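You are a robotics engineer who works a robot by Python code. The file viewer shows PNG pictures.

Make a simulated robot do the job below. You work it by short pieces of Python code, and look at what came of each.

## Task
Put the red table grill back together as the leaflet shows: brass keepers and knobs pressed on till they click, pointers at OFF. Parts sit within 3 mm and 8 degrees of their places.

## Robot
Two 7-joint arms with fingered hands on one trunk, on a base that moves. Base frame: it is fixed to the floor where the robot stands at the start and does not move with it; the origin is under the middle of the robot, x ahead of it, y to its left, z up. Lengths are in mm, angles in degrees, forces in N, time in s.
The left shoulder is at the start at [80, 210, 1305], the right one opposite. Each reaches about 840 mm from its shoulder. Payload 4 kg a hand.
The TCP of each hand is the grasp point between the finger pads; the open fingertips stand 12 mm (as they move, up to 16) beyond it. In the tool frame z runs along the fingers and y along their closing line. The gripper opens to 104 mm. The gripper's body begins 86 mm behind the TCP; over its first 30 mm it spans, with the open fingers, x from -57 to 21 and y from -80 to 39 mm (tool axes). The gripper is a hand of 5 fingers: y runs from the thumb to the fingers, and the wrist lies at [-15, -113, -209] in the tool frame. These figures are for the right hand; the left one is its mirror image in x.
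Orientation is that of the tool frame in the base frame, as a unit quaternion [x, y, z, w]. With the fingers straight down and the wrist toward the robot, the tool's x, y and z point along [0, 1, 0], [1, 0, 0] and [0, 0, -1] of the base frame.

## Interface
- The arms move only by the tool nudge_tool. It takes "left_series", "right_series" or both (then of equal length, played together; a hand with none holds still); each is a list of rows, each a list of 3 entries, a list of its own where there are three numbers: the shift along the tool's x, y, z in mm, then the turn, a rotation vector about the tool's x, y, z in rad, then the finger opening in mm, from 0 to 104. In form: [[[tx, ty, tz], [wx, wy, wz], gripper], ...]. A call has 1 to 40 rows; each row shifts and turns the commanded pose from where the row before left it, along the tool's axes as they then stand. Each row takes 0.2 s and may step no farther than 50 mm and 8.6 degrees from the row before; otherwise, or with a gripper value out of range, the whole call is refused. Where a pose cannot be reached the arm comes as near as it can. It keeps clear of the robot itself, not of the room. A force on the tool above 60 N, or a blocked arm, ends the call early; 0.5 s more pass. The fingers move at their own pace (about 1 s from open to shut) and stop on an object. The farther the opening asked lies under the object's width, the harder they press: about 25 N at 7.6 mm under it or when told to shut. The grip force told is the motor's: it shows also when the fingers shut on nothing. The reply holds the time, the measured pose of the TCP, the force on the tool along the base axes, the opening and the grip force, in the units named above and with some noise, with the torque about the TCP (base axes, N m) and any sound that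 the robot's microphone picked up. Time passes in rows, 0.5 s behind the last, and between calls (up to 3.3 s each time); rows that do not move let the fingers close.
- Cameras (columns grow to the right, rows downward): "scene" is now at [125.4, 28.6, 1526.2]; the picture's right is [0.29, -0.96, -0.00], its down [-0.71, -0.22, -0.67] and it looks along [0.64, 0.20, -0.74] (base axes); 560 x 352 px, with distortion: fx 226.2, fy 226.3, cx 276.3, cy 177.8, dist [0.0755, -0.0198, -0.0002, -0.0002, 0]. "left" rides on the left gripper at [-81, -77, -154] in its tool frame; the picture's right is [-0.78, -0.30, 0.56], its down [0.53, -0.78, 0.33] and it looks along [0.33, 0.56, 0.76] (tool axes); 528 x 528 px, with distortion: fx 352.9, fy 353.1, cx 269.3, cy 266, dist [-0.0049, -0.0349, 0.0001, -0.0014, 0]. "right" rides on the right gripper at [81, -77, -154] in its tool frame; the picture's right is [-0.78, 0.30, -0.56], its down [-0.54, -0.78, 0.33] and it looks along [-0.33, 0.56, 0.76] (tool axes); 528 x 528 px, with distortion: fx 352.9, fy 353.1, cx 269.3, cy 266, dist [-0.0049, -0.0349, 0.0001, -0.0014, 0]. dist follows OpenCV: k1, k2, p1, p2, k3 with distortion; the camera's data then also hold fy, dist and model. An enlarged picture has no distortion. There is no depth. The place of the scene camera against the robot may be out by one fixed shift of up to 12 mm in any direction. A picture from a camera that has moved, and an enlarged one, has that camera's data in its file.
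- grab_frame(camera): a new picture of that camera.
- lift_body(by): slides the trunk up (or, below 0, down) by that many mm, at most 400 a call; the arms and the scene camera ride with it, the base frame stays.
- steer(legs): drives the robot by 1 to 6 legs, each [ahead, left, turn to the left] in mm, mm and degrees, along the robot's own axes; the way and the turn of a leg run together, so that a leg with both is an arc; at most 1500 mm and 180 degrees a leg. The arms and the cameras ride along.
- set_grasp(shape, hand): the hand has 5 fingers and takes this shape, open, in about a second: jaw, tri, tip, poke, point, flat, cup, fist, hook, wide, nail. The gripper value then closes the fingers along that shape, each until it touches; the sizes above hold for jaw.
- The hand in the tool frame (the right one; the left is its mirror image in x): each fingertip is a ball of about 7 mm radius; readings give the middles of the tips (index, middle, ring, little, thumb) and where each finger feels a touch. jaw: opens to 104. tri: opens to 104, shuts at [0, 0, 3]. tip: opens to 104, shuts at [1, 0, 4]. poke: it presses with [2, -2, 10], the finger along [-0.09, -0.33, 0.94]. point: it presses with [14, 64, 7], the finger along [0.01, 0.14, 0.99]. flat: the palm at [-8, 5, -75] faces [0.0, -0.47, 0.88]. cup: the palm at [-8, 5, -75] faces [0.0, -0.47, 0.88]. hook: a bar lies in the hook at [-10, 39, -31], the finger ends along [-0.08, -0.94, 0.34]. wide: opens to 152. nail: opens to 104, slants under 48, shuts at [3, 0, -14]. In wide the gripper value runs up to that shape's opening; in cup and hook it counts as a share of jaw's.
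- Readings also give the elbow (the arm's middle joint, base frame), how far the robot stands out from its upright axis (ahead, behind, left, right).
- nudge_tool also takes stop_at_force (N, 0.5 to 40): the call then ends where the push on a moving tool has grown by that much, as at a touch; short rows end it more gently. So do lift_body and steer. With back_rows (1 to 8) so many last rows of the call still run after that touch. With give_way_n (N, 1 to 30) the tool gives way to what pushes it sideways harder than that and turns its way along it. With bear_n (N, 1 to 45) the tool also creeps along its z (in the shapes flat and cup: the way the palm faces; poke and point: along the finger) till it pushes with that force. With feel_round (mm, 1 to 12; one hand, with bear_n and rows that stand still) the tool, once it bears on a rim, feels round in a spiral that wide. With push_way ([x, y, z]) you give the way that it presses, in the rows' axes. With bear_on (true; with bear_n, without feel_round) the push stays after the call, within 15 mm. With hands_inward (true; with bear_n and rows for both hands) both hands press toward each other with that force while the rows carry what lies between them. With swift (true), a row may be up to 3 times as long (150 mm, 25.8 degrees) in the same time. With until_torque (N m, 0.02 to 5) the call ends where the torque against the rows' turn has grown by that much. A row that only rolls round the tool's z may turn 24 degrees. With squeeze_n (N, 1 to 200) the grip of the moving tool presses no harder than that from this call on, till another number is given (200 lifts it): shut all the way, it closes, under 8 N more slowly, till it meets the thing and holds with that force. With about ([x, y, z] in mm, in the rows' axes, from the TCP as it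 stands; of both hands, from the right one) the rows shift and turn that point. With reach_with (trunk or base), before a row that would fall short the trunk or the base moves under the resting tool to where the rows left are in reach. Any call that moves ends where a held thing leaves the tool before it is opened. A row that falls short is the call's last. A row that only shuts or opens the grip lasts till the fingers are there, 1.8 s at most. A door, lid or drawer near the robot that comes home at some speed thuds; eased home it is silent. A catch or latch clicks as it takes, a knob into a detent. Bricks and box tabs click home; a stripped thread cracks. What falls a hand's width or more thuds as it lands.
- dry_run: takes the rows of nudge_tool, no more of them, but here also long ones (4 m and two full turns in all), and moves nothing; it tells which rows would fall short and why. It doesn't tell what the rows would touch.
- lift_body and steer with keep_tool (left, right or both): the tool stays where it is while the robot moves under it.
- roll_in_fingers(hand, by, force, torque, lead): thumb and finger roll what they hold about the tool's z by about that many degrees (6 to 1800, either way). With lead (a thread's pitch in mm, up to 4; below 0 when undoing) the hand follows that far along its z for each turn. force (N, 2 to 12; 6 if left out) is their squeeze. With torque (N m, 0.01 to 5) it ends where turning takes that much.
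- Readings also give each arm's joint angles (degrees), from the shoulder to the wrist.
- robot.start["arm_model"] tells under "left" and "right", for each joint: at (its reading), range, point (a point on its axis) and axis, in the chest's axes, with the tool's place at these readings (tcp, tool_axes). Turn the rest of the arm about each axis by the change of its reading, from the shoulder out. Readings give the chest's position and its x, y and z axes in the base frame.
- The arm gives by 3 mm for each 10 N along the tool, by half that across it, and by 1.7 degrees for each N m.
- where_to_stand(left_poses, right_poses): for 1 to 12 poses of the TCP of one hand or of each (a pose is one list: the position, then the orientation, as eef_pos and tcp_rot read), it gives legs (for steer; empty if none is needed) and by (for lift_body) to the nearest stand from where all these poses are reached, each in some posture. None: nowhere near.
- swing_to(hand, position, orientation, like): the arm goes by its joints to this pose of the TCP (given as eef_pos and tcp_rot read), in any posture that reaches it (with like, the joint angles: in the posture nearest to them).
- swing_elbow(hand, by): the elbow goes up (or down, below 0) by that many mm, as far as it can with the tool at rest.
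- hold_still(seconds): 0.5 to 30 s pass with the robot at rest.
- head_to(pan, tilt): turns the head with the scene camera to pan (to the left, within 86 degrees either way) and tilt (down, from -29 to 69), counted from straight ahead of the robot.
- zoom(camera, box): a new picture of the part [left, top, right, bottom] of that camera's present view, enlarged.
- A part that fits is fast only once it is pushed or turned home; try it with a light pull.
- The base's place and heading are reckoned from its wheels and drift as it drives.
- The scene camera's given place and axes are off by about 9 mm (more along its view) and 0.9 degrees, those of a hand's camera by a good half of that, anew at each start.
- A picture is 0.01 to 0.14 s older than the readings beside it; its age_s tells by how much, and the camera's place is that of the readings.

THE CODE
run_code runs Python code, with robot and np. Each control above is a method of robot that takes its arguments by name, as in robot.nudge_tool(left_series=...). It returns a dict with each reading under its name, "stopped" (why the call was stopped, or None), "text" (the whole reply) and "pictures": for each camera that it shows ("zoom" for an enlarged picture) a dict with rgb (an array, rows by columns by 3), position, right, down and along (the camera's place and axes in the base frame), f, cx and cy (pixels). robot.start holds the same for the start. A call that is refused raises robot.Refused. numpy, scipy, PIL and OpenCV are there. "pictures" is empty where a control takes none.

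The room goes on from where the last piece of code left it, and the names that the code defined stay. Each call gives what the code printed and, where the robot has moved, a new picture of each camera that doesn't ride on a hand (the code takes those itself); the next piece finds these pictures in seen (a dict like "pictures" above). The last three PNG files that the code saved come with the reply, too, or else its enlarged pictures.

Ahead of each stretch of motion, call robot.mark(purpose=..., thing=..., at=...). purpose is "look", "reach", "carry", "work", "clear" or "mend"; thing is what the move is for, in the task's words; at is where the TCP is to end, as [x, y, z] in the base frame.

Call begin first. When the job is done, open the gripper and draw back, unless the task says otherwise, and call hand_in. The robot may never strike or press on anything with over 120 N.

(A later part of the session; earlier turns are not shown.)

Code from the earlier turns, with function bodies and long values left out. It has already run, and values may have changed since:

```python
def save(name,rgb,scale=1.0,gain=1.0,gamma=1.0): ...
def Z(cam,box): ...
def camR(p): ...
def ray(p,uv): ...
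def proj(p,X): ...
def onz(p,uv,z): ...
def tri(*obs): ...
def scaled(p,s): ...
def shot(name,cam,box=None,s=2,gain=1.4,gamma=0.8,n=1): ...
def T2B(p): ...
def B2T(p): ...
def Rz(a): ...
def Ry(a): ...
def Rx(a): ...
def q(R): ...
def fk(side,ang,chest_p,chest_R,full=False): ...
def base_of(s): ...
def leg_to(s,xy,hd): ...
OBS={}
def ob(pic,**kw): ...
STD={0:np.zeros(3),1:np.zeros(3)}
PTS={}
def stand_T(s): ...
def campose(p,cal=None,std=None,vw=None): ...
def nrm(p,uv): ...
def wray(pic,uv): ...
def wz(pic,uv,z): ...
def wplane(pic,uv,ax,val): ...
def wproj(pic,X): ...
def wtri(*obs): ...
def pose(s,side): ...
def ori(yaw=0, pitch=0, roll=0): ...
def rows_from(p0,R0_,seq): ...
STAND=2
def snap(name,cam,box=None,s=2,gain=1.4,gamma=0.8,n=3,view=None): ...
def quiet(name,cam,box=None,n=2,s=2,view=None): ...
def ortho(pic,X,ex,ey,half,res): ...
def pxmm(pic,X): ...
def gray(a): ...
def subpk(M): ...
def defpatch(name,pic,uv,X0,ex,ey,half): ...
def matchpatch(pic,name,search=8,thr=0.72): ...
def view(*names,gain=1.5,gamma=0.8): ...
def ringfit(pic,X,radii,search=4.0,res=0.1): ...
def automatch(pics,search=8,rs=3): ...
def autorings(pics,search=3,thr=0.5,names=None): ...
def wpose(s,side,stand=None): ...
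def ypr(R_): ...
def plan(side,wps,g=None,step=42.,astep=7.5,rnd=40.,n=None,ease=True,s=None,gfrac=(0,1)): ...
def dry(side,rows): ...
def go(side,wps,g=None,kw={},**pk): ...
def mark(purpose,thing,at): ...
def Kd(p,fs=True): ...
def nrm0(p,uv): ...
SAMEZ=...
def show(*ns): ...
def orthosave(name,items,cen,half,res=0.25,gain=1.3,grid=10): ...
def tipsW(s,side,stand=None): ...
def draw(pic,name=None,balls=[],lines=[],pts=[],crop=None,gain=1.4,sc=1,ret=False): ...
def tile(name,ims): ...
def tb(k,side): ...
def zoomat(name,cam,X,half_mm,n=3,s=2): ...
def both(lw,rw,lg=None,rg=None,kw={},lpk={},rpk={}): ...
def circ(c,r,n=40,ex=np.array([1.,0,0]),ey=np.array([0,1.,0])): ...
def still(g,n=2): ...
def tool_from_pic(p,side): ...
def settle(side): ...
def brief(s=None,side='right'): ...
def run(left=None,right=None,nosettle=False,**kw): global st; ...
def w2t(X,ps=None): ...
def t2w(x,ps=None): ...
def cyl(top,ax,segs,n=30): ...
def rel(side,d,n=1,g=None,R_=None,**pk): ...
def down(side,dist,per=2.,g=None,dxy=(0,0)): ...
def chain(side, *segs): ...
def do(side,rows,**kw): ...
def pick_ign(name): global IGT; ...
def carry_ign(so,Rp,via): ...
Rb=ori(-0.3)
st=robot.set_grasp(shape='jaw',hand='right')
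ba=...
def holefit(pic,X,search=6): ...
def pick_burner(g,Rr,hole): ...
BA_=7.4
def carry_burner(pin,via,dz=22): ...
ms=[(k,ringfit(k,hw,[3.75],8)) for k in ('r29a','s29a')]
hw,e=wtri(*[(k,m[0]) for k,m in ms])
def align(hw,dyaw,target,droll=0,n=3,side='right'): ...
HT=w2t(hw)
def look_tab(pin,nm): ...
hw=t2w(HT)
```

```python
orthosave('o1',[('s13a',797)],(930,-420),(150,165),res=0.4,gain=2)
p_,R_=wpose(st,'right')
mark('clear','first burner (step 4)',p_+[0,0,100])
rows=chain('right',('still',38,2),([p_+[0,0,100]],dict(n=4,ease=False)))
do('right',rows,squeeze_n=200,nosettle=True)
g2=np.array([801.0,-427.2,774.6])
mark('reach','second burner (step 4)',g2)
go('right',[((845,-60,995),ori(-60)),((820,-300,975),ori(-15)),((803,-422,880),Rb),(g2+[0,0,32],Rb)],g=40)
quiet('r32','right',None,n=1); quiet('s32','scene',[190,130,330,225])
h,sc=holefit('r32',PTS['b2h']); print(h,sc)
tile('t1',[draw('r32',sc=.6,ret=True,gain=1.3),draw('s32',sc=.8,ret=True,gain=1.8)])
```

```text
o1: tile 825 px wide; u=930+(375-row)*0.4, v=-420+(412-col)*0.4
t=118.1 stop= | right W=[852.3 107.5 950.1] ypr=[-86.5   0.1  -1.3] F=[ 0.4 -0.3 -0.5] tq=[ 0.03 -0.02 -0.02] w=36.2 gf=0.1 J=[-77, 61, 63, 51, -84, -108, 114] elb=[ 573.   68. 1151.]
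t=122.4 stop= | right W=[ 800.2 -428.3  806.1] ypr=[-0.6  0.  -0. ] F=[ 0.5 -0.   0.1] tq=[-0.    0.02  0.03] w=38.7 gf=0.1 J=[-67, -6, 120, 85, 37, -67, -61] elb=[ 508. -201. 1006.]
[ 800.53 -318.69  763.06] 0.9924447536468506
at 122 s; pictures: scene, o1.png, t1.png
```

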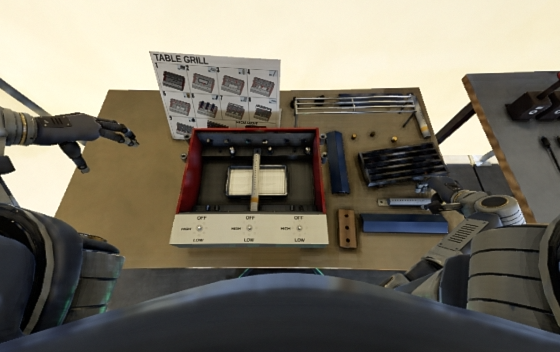

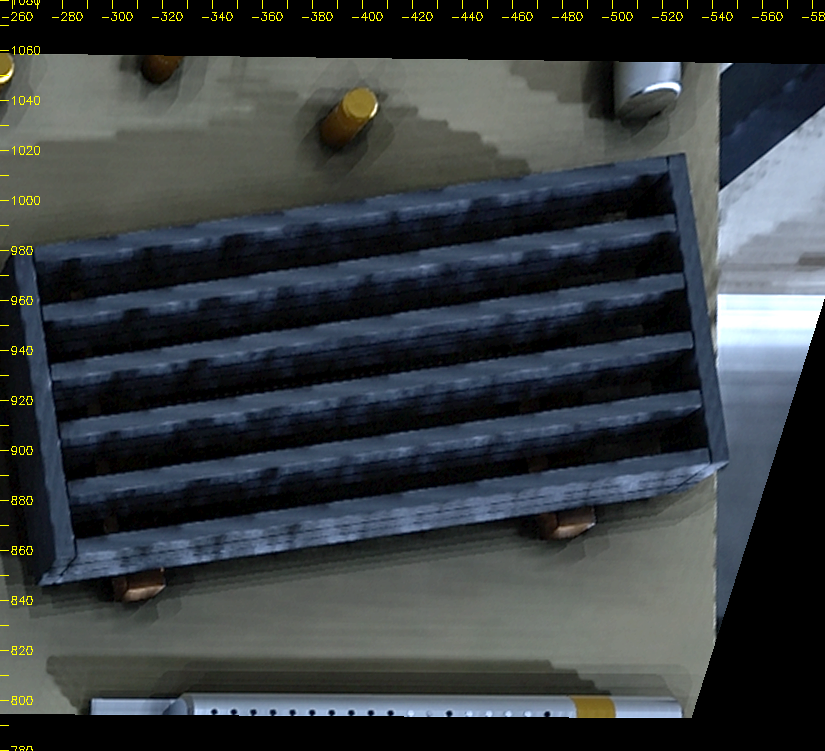

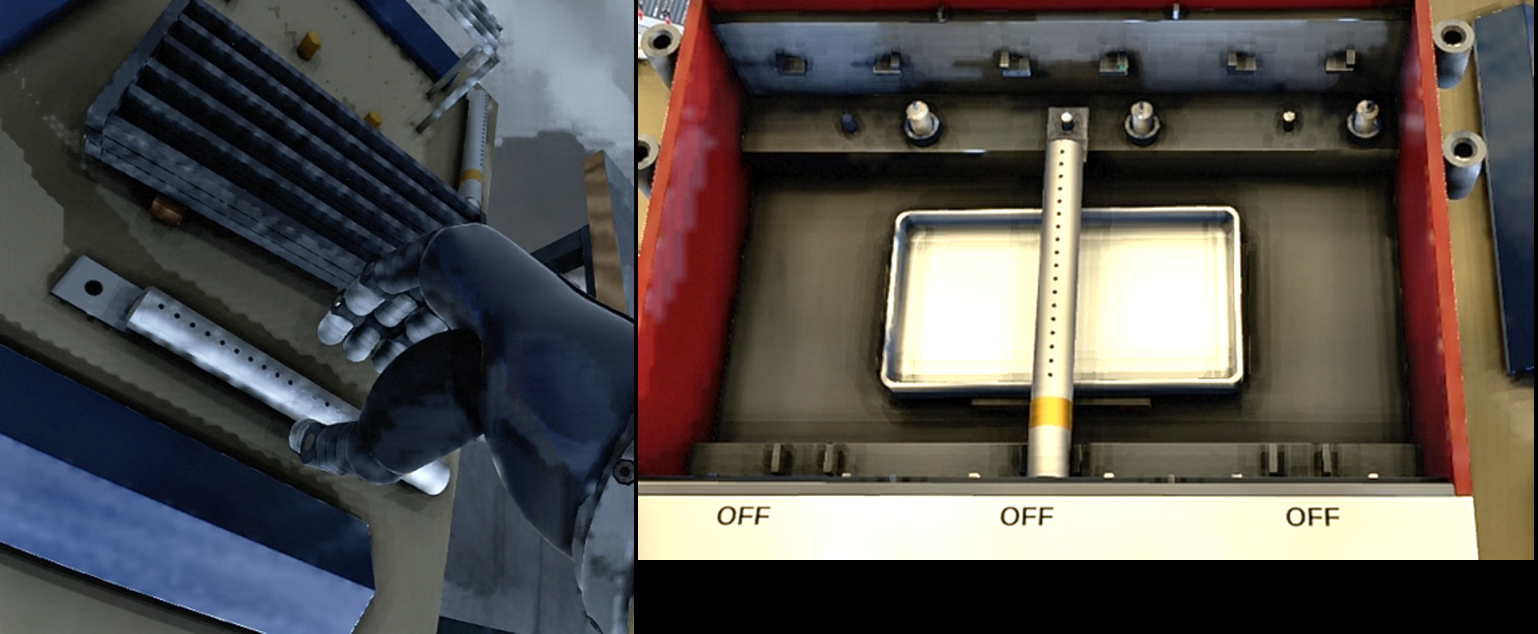

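```python
def pick_burner(g,Rr,hole):
    global HT,BA_
    run(right=chain('right',([(g,Rr)],dict(n=5)),('still',0,5)),squeeze_n=20)
    tc=st.get('right_touch'); assert tc and tc[4] and st['right_gripper_force']>12
    quiet('rb','right',None,n=1); h,sc=holefit('rb',hole,20); HT=w2t(h); print('hole',h,sc,'in hand',HT,'angle',np.degrees(np.arctan2(HT[1]+0.3,HT[0])))
    BA_=3.5; L_=np.hypot(HT[0],HT[1]); HT=np.array([L_*np.cos(np.radians(BA_)),L_*np.sin(np.radians(BA_))-0.7,HT[2]-1])
pick_burner(np.array([800.7,-427,774.2]),Rb,h)
Rp=carry_burner('piR',[((805,-420,880),Rb),((825,-320,985),ori(-30)),((845,-130,995),ori(-70))])
def meas_tab(nm,rng=12):
    hw=t2w(HT); zoomat(nm+'a','right',hw,40,n=1); zoomat(nm+'s','scene',hw,45,n=2); quiet(nm,'right',None,n=1); quiet(nm+'w','scene',[190,130,330,225],n=1)
    m=ringfit(nm+'a',hw,[3.75],rng); h1=hw+m[2]; m2=ringfit(nm+'s',h1,[3.75],5)
    h2,e=wtri((nm+'a',m[0]),(nm+'s',m2[0])); print('pred',hw,'hand',h1,round(m[1],2),'scene',h1+m2[2],round(m2[1],2),'tri',h2,e,'in hand',w2t(h2))
    orthosave('o1',[(nm,h2[2]+9),(nm+'w',h2[2]+9)],(850,round(h2[1])),(135,45),res=0.3,gain=1.8); return h2
hw=meas_tab('r33')
```

```text
t=126.2 stop= | right W=[ 801.5 -426.9  775.8] ypr=[ 0.  -0.  -0.2] F=[ 0.1 -0.   1. ] tq=[-0.01 -0.02  0.05] w=15.8 gf=20.4 J=[-70, -6, 124, 79, 38, -63, -64] elb=[ 509. -196. 1005.]
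   + right_touch : [[6.0, 12.2, 4.3], [-10.6, 10.8, 3.8], [-26.7, 8.7, 1.3], None, [1.3, -9.8, 3.9]]
hole [ 806.97 -319.06  763.06] 0.9873926639556885 in hand [107.92   5.5   12.39] angle 3.0773286976900276
22
t=131.5 stop= | right W=[851.6 -20.9 874.9] ypr=[-86.7  -0.2   0.1] F=[-0.5  0.  -1.1] tq=[0.01 0.01 0.01] w=14.9 gf=19.9 J=[-84, 45, 77, 72, -80, -94, 102] elb=[ 535.   24. 1091.]
   + right_touch : [[5.3, 10.8, 5.0], [-10.9, 10.3, 4.4], [-27.7, 8.0, 1.1], None, [-1.0, -11.3, 3.7]]
pred [959.67 -20.55 863.64] hand [959.02 -19.7  863.64] 0.98 scene [958.27 -21.74 863.64] 0.98 tri [959.81 -21.69 860.61] [0.4, 0.4] in hand [107.93   7.05  14.41]
o1: tile 301 px wide; u=850+(450-row)*0.3, v=-22+(150-col)*0.3
at 132 s; pictures: scene, o1.png
```

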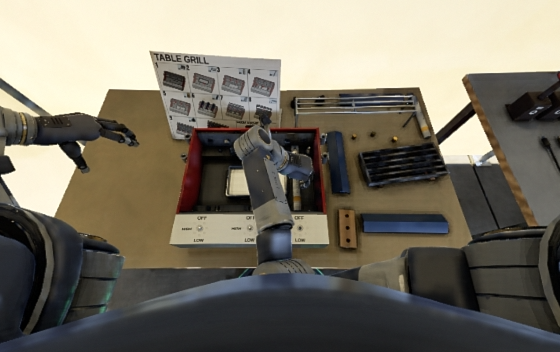

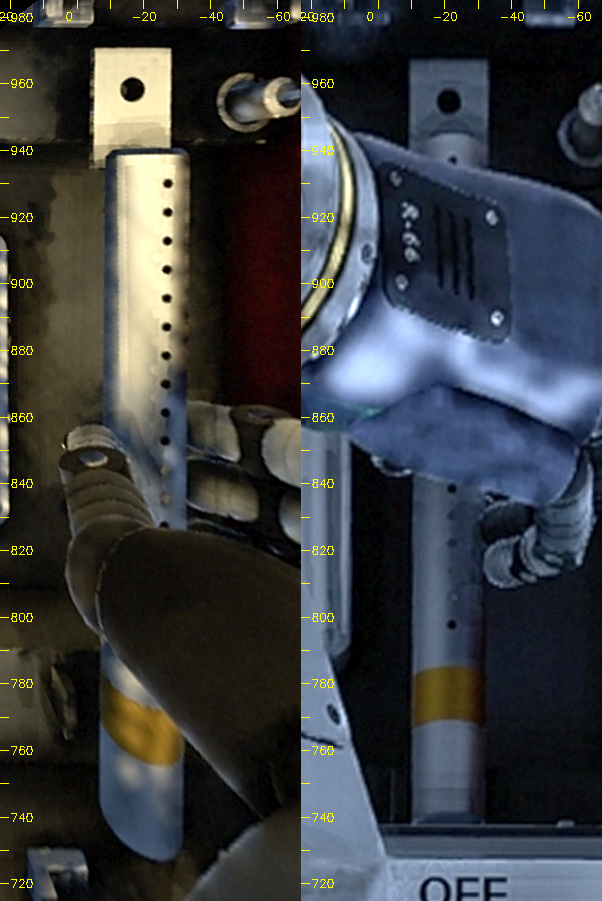

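```python
HT=w2t(hw)
run(right=down('right',28,2.8,dxy=(0.2,-0.6)),stop_at_force=4)
hw=t2w(HT); print(hw)
zoomat('r34a','right',hw,28,n=1); quiet('r34','right',None,n=1)
tile('t1',[draw('r34a',lines=[circ(np.r_[PTS['piR'][:2],840.5],3.75)],sc=.5,gain=1.5,ret=True),draw('r34',crop=(560,660,1056,1056),gain=2,ret=True)])
```

```text
t=133.8 stop=stopped in row 9 (right hand): the force on the tool changed by as much as was asked; the commanded pose now lies on the row's line, as far along as t | right W=[851.8 -22.  856.7] ypr=[-86.8  -0.3   0. ] F=[ 0.9  0.1 -0.1] tq=[-0.    0.02  0.  ] w=14.9 gf=19.9 J=[-83, 44, 78, 70, -79, -92, 104] elb=[ 538.   20. 1084.]
   + right_touch : [[6.1, 10.6, 5.1], [-10.3, 10.2, 4.4], [-27.0, 7.4, 2.2], None, [0.7, -10.8, 4.2]]
[959.98 -22.96 842.34]
at 134 s; pictures: scene, t1.png
```

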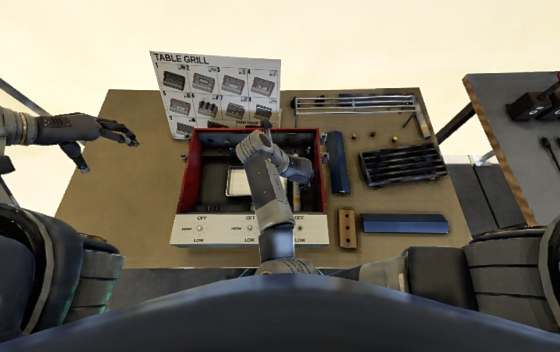

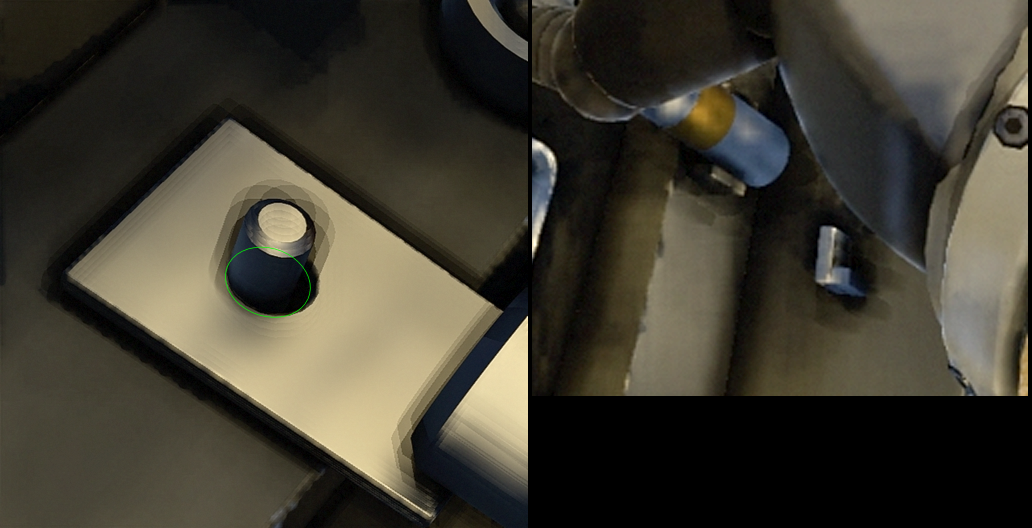

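```python
p_,R_=wpose(st,'right')
mark('clear','second burner (step 4)',(980,-290,1000))
rows=chain('right',('still',38,2),([p_+[0,0,110],((900,-120,1000),ori(-87)),((1000,-300,990),ori(-88,0,5))],dict(step=42)))
do('right',rows,squeeze_n=200)
orthosave('o1',[('s13c',772),('s0c',772)],(1180,-480),(150,100),res=0.35,gain=1.4)
quiet('r35','right',None,n=1); view('r35',gain=1.2)
```

```text
t=138.4 stop= | right W=[ 999.7 -299.5  987.6] ypr=[-88.   -0.2   4.9] F=[-1.  1.  0.] tq=[-0.01 -0.03  0.03] w=36.8 gf=0.1 J=[-37, 56, 68, 78, -80, -77, 60] elb=[ 715.  -28. 1129.]
o1: tile 571 px wide; u=1180+(428-row)*0.35, v=-480+(285-col)*0.35
at 138 s; pictures: scene, o1.png, r35.png
```

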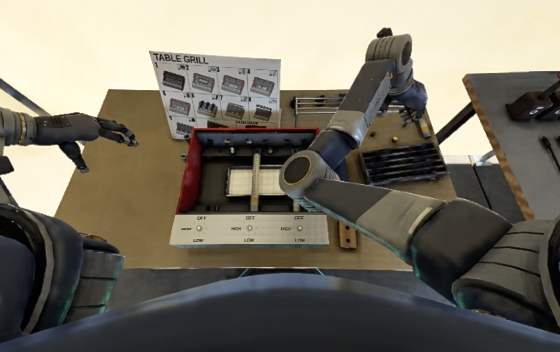

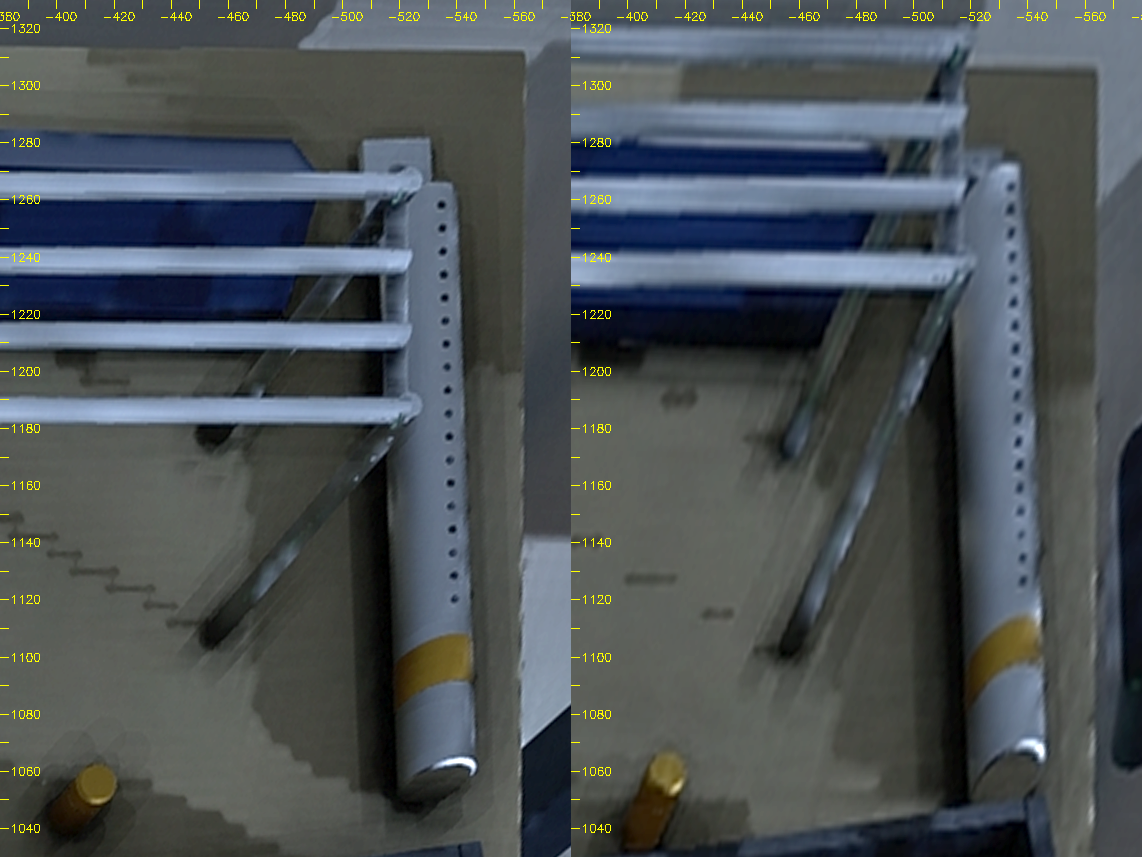

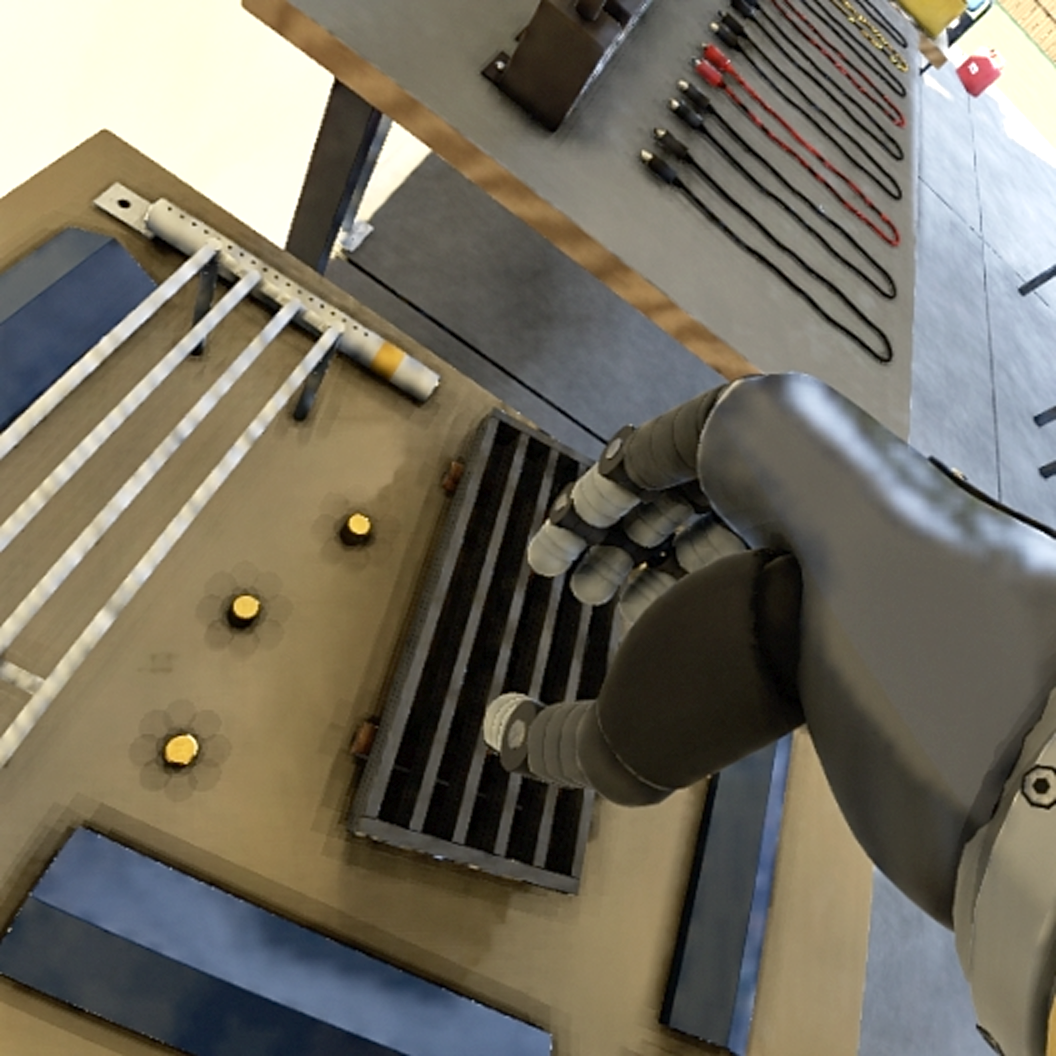

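```python
ob('r35',k1=(182,748),k2=(246,607),k3=(359,524),rkFR=(335,331),rkBR=(212,249),b3h=(123,204))
def drive(uv,**kw):
    global st,STAND
    Rs,ts=stand_T(STD[STAND]); tg=T2B(Rs.T@(np.r_[uv,0]-ts))
    lg=leg_to(st,tg,16.9-STD[STAND][2]); lg[2]=lg[2] if abs(lg[2])>0.6 else 0.
    st=robot.steer(legs=[lg],**kw); STD[STAND+1]=STD[STAND].copy(); STAND+=1
    settle('right'); settle('left')
    print('drove',np.round(lg,1),'->',B2T(np.r_[base_of(st)[:2],0]),base_of(st)[2],'t',st['clock'],st['stopped'],{k:st[k] for k in st if k not in robot.start and 'joints allow' not in k})
mark('reach','third burner (step 4)',(1169,-528,774))
drive((588,-150)); brief()
quiet('s36','scene',None); quiet('r36','right',None,n=1); view('s36','r36',gain=1.2)
```

```text
drove [ 134.2 -171.4    0. ] -> [ 589.35 -148.96    0.  ] 16.7 t 140.7 None {}
t=140.7 stop= | right W=[1137.3 -466.6  988.2] ypr=[-87.9  -0.3   4.9] F=[-0.5 -0.   0.4] tq=[ 0.01 -0.    0.01] w=36.8 gf=0.0 J=[-37, 56, 68, 78, -80, -77, 60] elb=[ 851. -197. 1130.]
at 141 s; pictures: scene, s36.png, r36.png
```

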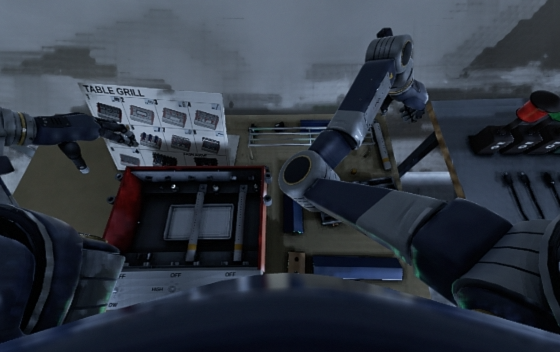

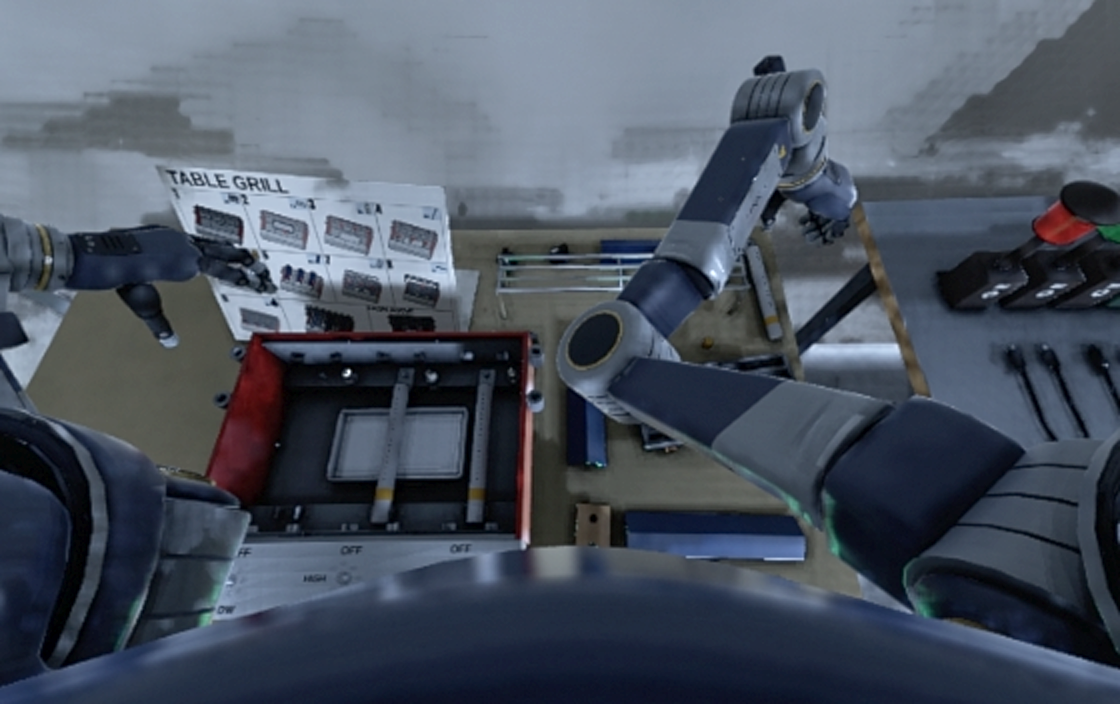

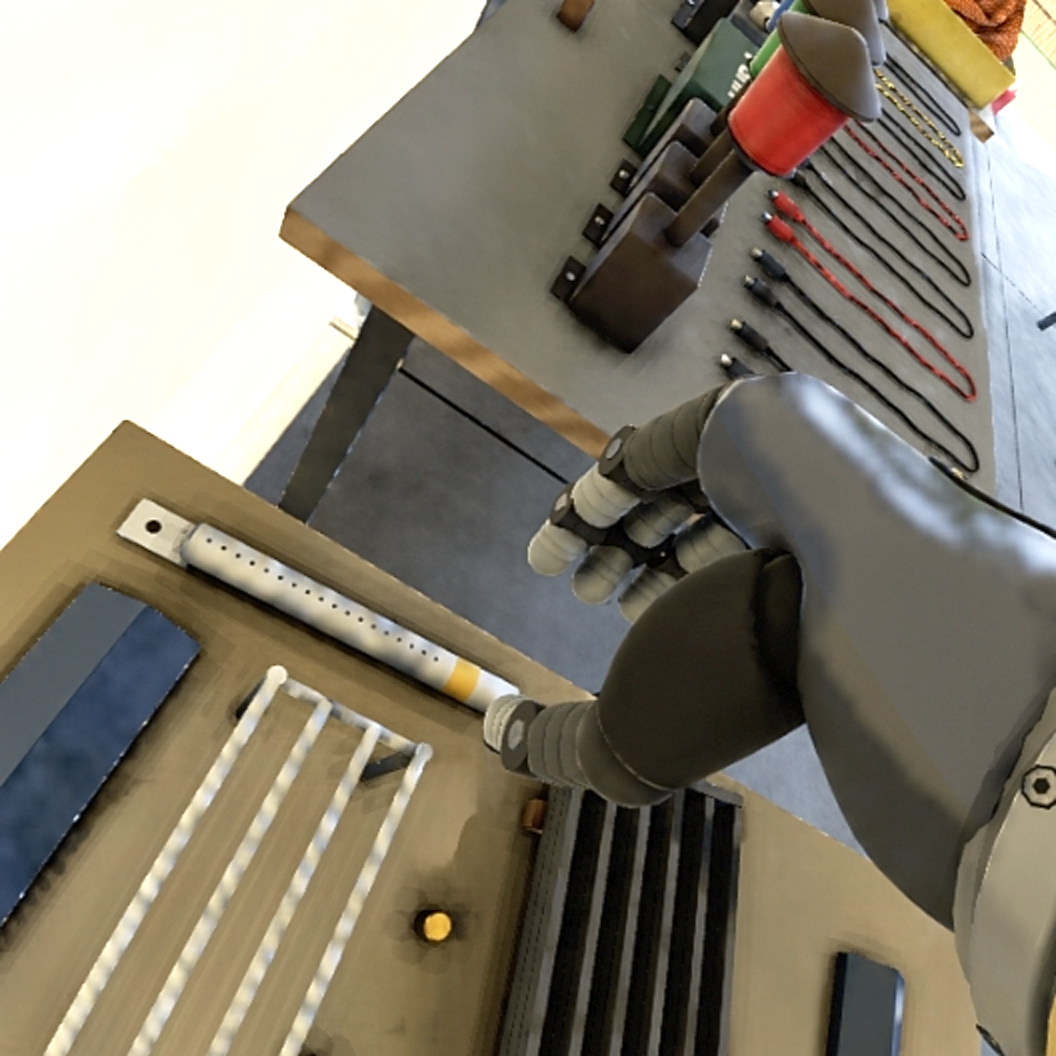

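```python
def localise(boxes,search=12):
    names=[]
    for i,b_ in enumerate(boxes): nm=f'loc{STAND}_{i}'; quiet(nm,'scene',b_,n=2); names.append(nm)
    print(len(automatch(names,search)),'patches'); ba(False,thr=5); automatch(names,3); print(len(autorings(names,2.5)),'rings'); return names
localise([[80,85,235,175],[110,160,280,220],[110,250,270,320]])
ob('r36',b3h=(153,526),rkBR=(277,675),rkFR=(423,752),k3=(437,927),t3rR=(147,604)); ob('r35',t3rR=(115,239)); SAMEZ[6].append('b3h'); SAMEZ[7].append('t3rR')
ba(); show('b3h','rkBR','rkFR','rkBL','rkFL','t3rR','k1','k2','k3')
orthosave('o1',[('r36',772)],(1170,-500),(135,65),res=0.35,gain=1.0)
Rc=ori(-87.8,-5,6); g3=np.array([1169.5,-528.5,774.5])
print(dry('right',plan('right',[(g3+[0,-8,100],Rc),(g3,Rc)])))
```

```text
22 patches
rms 0.55 n 492
2 rings
rms 0.55 n 501
scene [ -2.43   2.97 -23.57  -0.95  -1.18   0.27] +- [3.87 2.97 3.72 0.06 0.06 0.05] f% 0.1 0.24
left [ 0.69  1.41 11.62  0.15 -0.56  0.19] +- [0.64 0.66 1.11 0.08 0.06 0.06] f% -0.03 0.24
right [ -1.93   5.37 -14.45  -0.33  -0.12   0.43] +- [0.54 0.38 0.76 0.06 0.06 0.05] f% 0.35 0.17
shift [-1.87  1.65 -1.25] stands {2: array([-0.15, -0.44, -0.08]), 3: array([-0.35, -3.78, -0.27])}
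b3h [1277.38 -525.22  762.83] +- [1.15 1.13 0.53]
rkBR [1186.97 -462.22  852.76] +- [1.03 0.91 0.78]
rkFR [1116.78 -462.25  852.82] +- [0.99 0.87 0.77]
rkBL [1188.08  -34.81  852.84] +- [1.   0.77 0.82]
rkFL [1117.75  -34.14  852.84] +- [0.82 0.7  0.81]
t3rR [1252.72 -481.48  786.4 ] +- [1.08 1.04 0.6 ]
k1 [1067.96 -260.67  777.  ] +- [0.79 0.7  0.69]
k2 [1079.09 -334.41  776.97] +- [0.85 0.76 0.7 ]
k3 [1051.74 -409.5   777.01] +- [0.91 0.79 0.7 ]
o1: tile 371 px wide; u=1170+(385-row)*0.35, v=-500+(185-col)*0.35
every row is in reach
at 141 s; pictures: scene, o1.png
```

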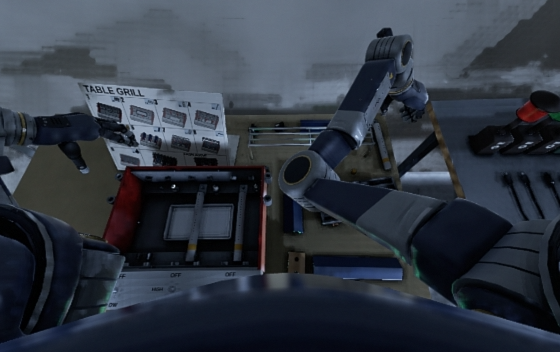

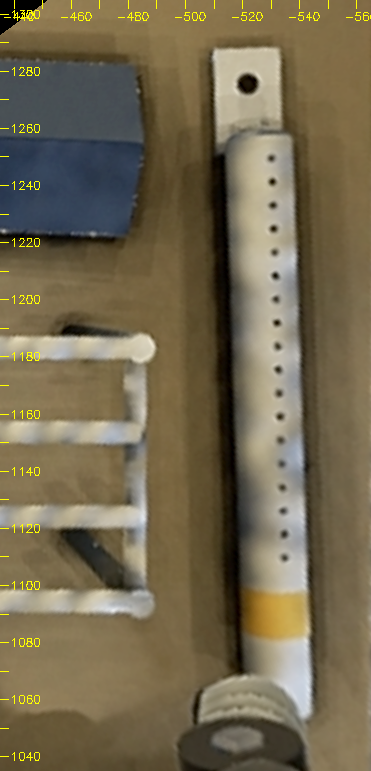

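```python
Rc=ori(-88.1,-5,6); g3=np.array([1169.2,-529.3,774.6])
go('right',[(g3+[0,-6,130],Rc),(g3+[0,0,35],Rc)],g=36)
quiet('r37','right',None,n=1); h,sc=holefit('r37',PTS['b3h']); print(h,sc)
run(right=plan('right',[(g3+np.r_[(h-PTS['b3h'])[:2]*0.5,0],Rc)],n=6,ease=False),stop_at_force=3)
quiet('r38','right',None,n=1); quiet('s38','scene',[320,90,440,170],n=1)
tile('t1',[draw('r38',sc=.6,ret=True,gain=1.1),draw('s38',sc=.8,ret=True,gain=1.5)])
```

```text
t=142.6 stop= | right W=[1169.6 -529.9  808.4] ypr=[-88.   -4.9   6.1] F=[-0.5  0.6  0.1] tq=[ 0.01 -0.01 -0.02] w=35.8 gf=0.0 J=[-14, 49, 68, 42, -78, -55, 77] elb=[ 880. -286. 1103.]
[1276.74 -526.01  762.83] 0.9814566373825073
t=144.4 stop= | right W=[1168.7 -528.4  775.1] ypr=[-88.   -4.9   6. ] F=[ 0.4 -0.   0.5] tq=[ 0.01 -0.01  0.02] w=35.8 gf=0.0 J=[-10, 47, 66, 34, -80, -52, 83] elb=[ 876. -299. 1093.]
at 144 s; pictures: scene, t1.png
```

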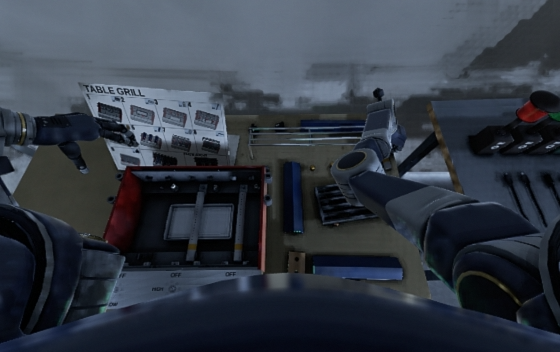

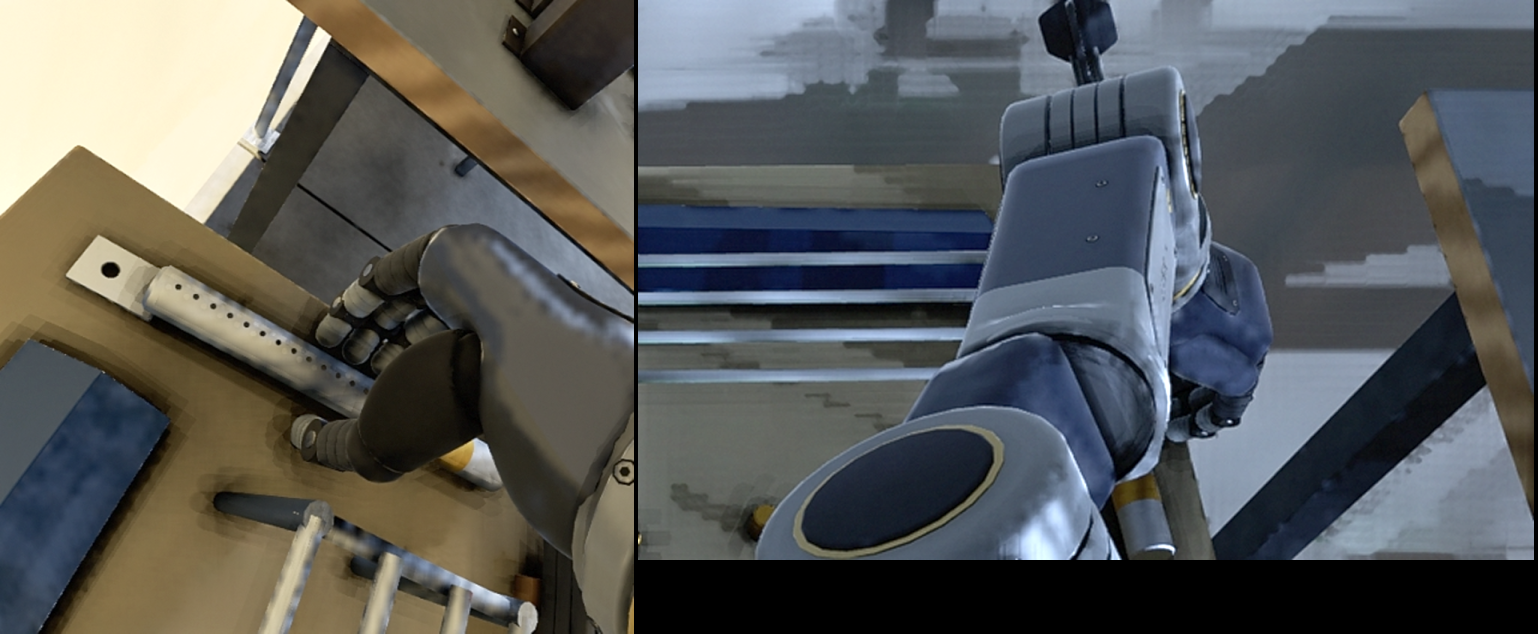

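```python
run(right=still(0,5),squeeze_n=20)
quiet('rb','right',None,n=1); h,sc=holefit('rb',PTS['b3h'],20); HT=w2t(h); print('hole',h,sc,'in hand',HT)
bnow=B2T(np.r_[base_of(st)[:2],0]); p0,Rr0=wpose(st,'right')
for bs in [(540,100),(520,110),(500,130)]:
    sh=bnow-np.r_[bs,0]; RL=ori(-86.8,-5,6)
    seq=[(p0+[0,0,150],Rr0),(np.array([852,237,1000])+sh,RL),(np.array([852,237,853])+sh,RL),(np.array([852,237,1000])+sh,RL),(np.array([1000,-200,950])+sh,ori(0)),(np.array([1052,-410,773])+sh,ori(0)),(np.array([1000,-200,950])+sh,ori(30)),(np.array([960,237,1000])+sh,ori(70,0,-30)),(np.array([960,237,860])+sh,ori(70,0,-30))]
    print(bs,dry('right',rows_from(p0,Rr0,[(a,b_,0) for a,b_ in seq]))[:300])
```

```text
t=146.3 stop= | right W=[1168.9 -528.7  775.1] ypr=[-87.9  -4.9   6.1] F=[0.2 0.1 0.5] tq=[-0.02  0.01  0.03] w=15.6 gf=19.4 J=[-10, 47, 66, 34, -80, -52, 83] elb=[ 876. -299. 1093.]
   + right_touch : [[4.8, 10.5, 4.1], [-10.6, 9.9, 3.7], [-26.5, 8.8, 0.8], None, [1.3, -10.4, 3.0]]
hole [1277.5  -532.61  762.83] 0.9875558614730835 in hand [106.58   8.93  22.89]
(540, 100) every row is in reach
(520, 110) every row is in reach
(500, 130) every row is in reach
at 146 s; pictures: scene
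```

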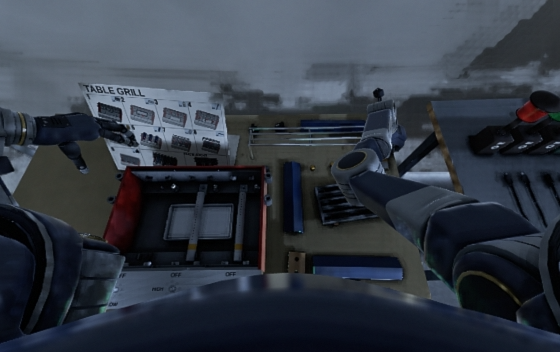

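```python
RL=ori(-86.3,-4.9,6.1); p_,R_=wpose(st,'right')
tgt=np.r_[PTS['piL'][:2],840.3+22]-RL@HT
mark('carry','third burner (step 4)',tgt-[0,0,22])
sh=np.array([588-520,-150-110,0])
do('right',chain('right',([p_+[0,-1,30]],dict(n=3,ease=False)),([(p_+[-5,-2,150],R_),((1080,-400,990),RL),(np.r_[tgt[:2],1000]+sh,RL)],dict(step=40))))
drive((520,110)); brief()
localise([[190,80,320,160],[160,160,330,230],[150,225,330,290]])
print(STD[STAND]); brief()
quiet('s39','scene',None); view('s39',gain=1.2)
```

```text
t=151.4 stop= | right W=[ 920.9  -22.8 1003.6] ypr=[-86.4  -5.    6.1] F=[ 0.2 -0.1 -0.8] tq=[0.01 0.02 0.01] w=14.4 gf=20.1 J=[-95, 65, 68, 66, -89, -109, 118] elb=[ 629.  -91. 1168.]
   + right_touch : [[4.9, 11.4, 5.1], [-10.5, 9.9, 2.4], [-26.9, 8.8, 1.2], None, [-0.9, -10.6, 2.8]]
drove [-69.3 261.    0. ] -> [522.54 113.08   0.  ] 17.2 t 153.9 None {'right_touch': [[5.8, 11.7, 4.8], [-11.7, 9.8, 3.2], [-27.5, 8.7, 0.7], None, [-0.6, -10.6, 3.5]]}
t=153.9 stop= | right W=[ 855.7  239.9 1003.1] ypr=[-86.1  -4.9   6.1] F=[-0.4  0.7 -0.6] tq=[-0.01  0.    0.03] w=14.2 gf=19.6 J=[-95, 64, 68, 66, -89, -109, 118] elb=[ 563.  170. 1171.]
   + right_touch : [[5.8, 11.7, 4.8], [-11.7, 9.8, 3.2], [-27.5, 8.7, 0.7], None, [-0.6, -10.6, 3.5]]
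18 patches
rms 0.54 n 519
0 rings
[-0.71 -4.32 -0.49]
t=153.9 stop= | right W=[ 856.2  239.5 1003.1] ypr=[-86.4  -4.9   6.1] F=[-0.4  0.7 -0.6] tq=[-0.01  0.    0.03] w=14.2 gf=19.6 J=[-95, 64, 68, 66, -89, -109, 118] elb=[ 563.  170. 1171.]
   + right_touch : [[5.8, 11.7, 4.8], [-11.7, 9.8, 3.2], [-27.5, 8.7, 0.7], None, [-0.6, -10.6, 3.5]]
at 154 s; pictures: scene, s39.png
```

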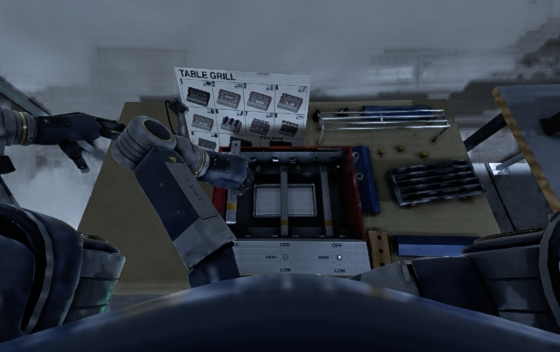

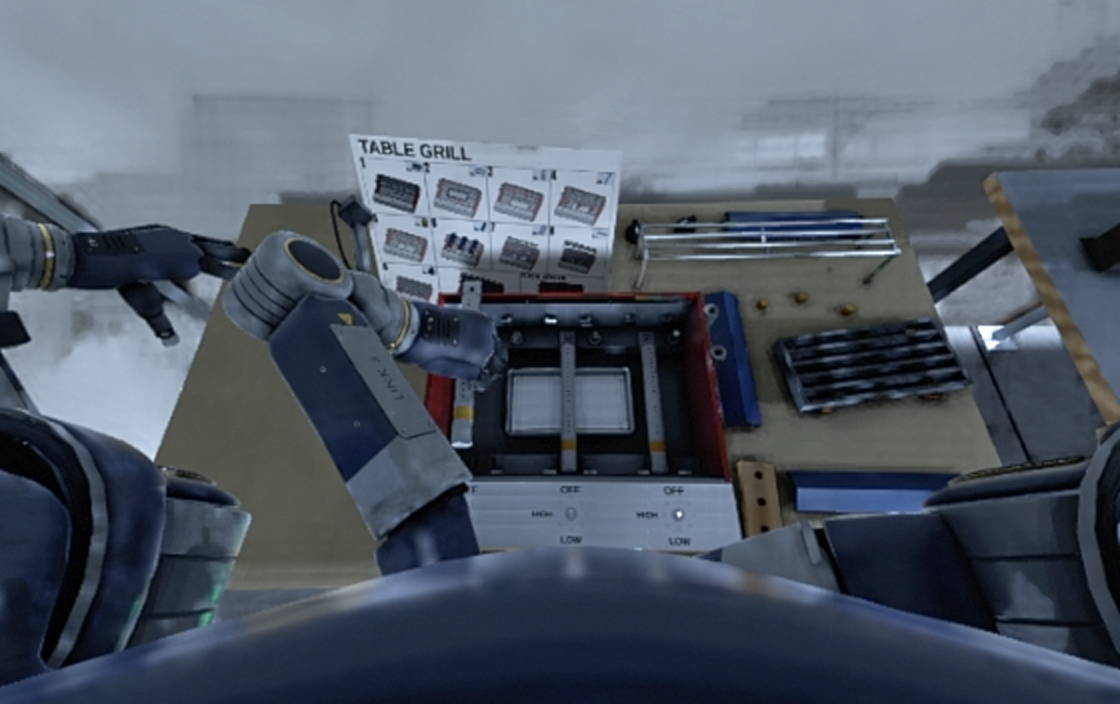

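```python
m=ringfit(quiet('r39','right',None,n=1) and 'r39',t2w(HT),[3.75],10); print(m[1],m[2]); 
hw=t2w(HT)+m[2]; HT=w2t(hw); dy=np.degrees(np.arctan2(m[2][1],108)); print(HT,dy)
RL=Rz(-dy)@RL
tgt=np.r_[PTS['piL'][:2],840.3+24]-RL@HT
go('right',[(tgt+[0,0,100],RL),(tgt,RL)],step=35)
hw=meas_tab('r40')
for k in ('r40a','r40s'):
    m=ringfit(k,PTS['soL'],[10],3); print(k,m and (m[1],m[2]))
```

```text
0.974014401435852 [-0.47  5.36  0.  ]
[106.4    3.57  23.34] 2.8415107630590613
t=155.9 stop= | right W=[853.9 238.5 875.9] ypr=[-89.   -5.2   6. ] F=[-0.4  0.  -1.9] tq=[ 0.    0.   -0.01] w=14.2 gf=20.0 J=[-91, 56, 74, 52, -81, -98, 133] elb=[ 577.  149. 1129.]
   + right_touch : [[6.3, 10.7, 4.7], [-10.8, 9.5, 3.1], [-27.1, 9.0, 0.8], None, [-0.2, -10.5, 3.0]]
pred [962.22 238.03 863.42] hand [962.02 236.18 863.42] 0.96 scene [961.86 233.91 863.42] 0.96 tri [963.12 234.62 860.22] [0.4, 0.4] in hand [106.94   7.27  26.28]
o1: tile 301 px wide; u=850+(450-row)*0.3, v=235+(150-col)*0.3
r40a None
r40s (0.6728900671005249, array([ 0.24, -0.04,  0.  ]))
at 156 s; pictures: scene, o1.png
```

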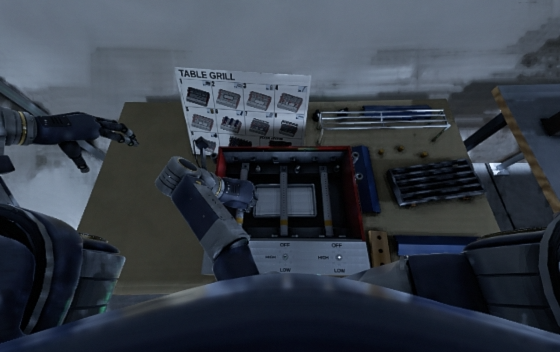

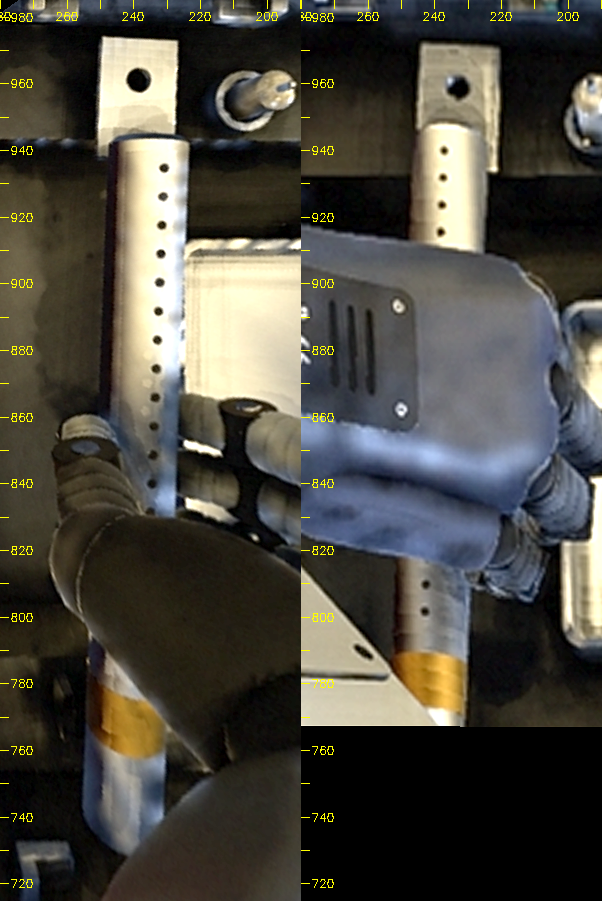

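```python
HT=w2t(hw)
run(right=align(hw,1.9,np.r_[PTS['piL'][:2],857.5],droll=-0.7))
h2=look_tab('piL','r41')
```

```text
t=156.9 stop= | right W=[849.8 236.3 872.1] ypr=[-87.2  -5.1   6.6] F=[ 0.1  0.4 -0.3] tq=[-0.02 -0.01  0.01] w=14.2 gf=20.1 J=[-93, 54, 74, 53, -81, -97, 132] elb=[ 571.  145. 1124.]
   + right_touch : [[6.2, 11.0, 5.2], [-10.2, 9.9, 3.0], [-26.8, 9.8, 1.1], None, [0.1, -10.8, 3.0]]
pred [959.21 235.56 857.63] [(0.9, array([-0.46,  0.21,  0.  ])), (0.95, array([ 1.07,  0.55, -0.  ]))]
tri [958.93 236.05 859.09] [0.6, 0.6] pin [960.91 237.25 853.23]
o1: tile 175 px wide; u=850+(337-row)*0.4, v=237.24872955707605+(87-col)*0.4
at 157 s; pictures: scene, t1.png, o1.png
```

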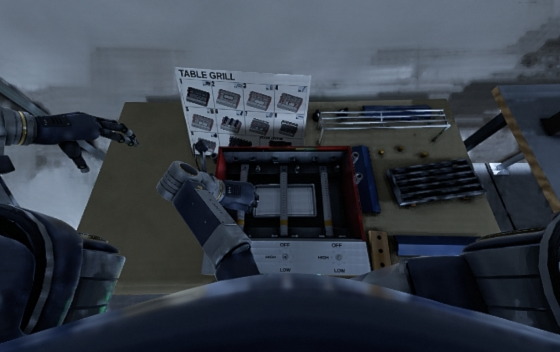

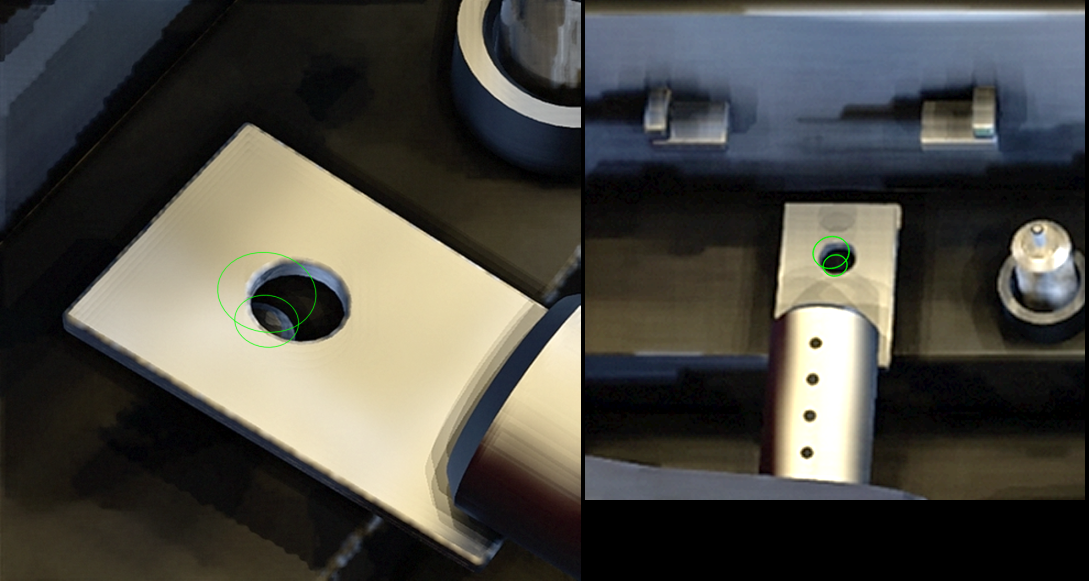

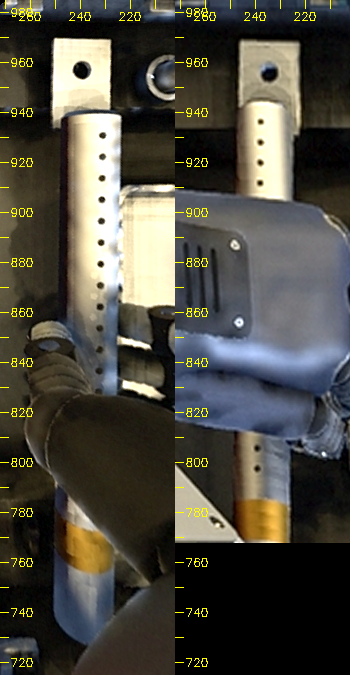

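```python
run(right=down('right',25,2.8,dxy=(1.3,0.8)),stop_at_force=4)
hw=t2w(HT); print(hw)
zoomat('r42a','right',hw,28,n=1); quiet('r42','right',None,n=1)
tile('t1',[draw('r42a',lines=[circ(np.r_[PTS['piL'][:2],840.5],3.75)],sc=.5,gain=1.5,ret=True),draw('r42',crop=(560,660,1056,1056),gain=2,ret=True)])
```

```text
t=159.1 stop=stopped in row 8 (right hand): the force on the tool changed by as much as was asked; the commanded pose now lies on the row's line, as far along as t | right W=[852.6 237.6 855.6] ypr=[-87.   -5.1   6.6] F=[0.6 0.6 0.8] tq=[-0.03 -0.    0.02] w=14.3 gf=20.1 J=[-91, 54, 73, 50, -80, -95, 134] elb=[ 579.  142. 1121.]
   + right_touch : [[7.2, 10.4, 4.5], [-11.0, 10.4, 2.5], [-26.7, 9.0, 0.8], None, [0.2, -10.4, 3.5]]
[962.03 237.33 841.25]
at 159 s; pictures: scene, t1.png
```

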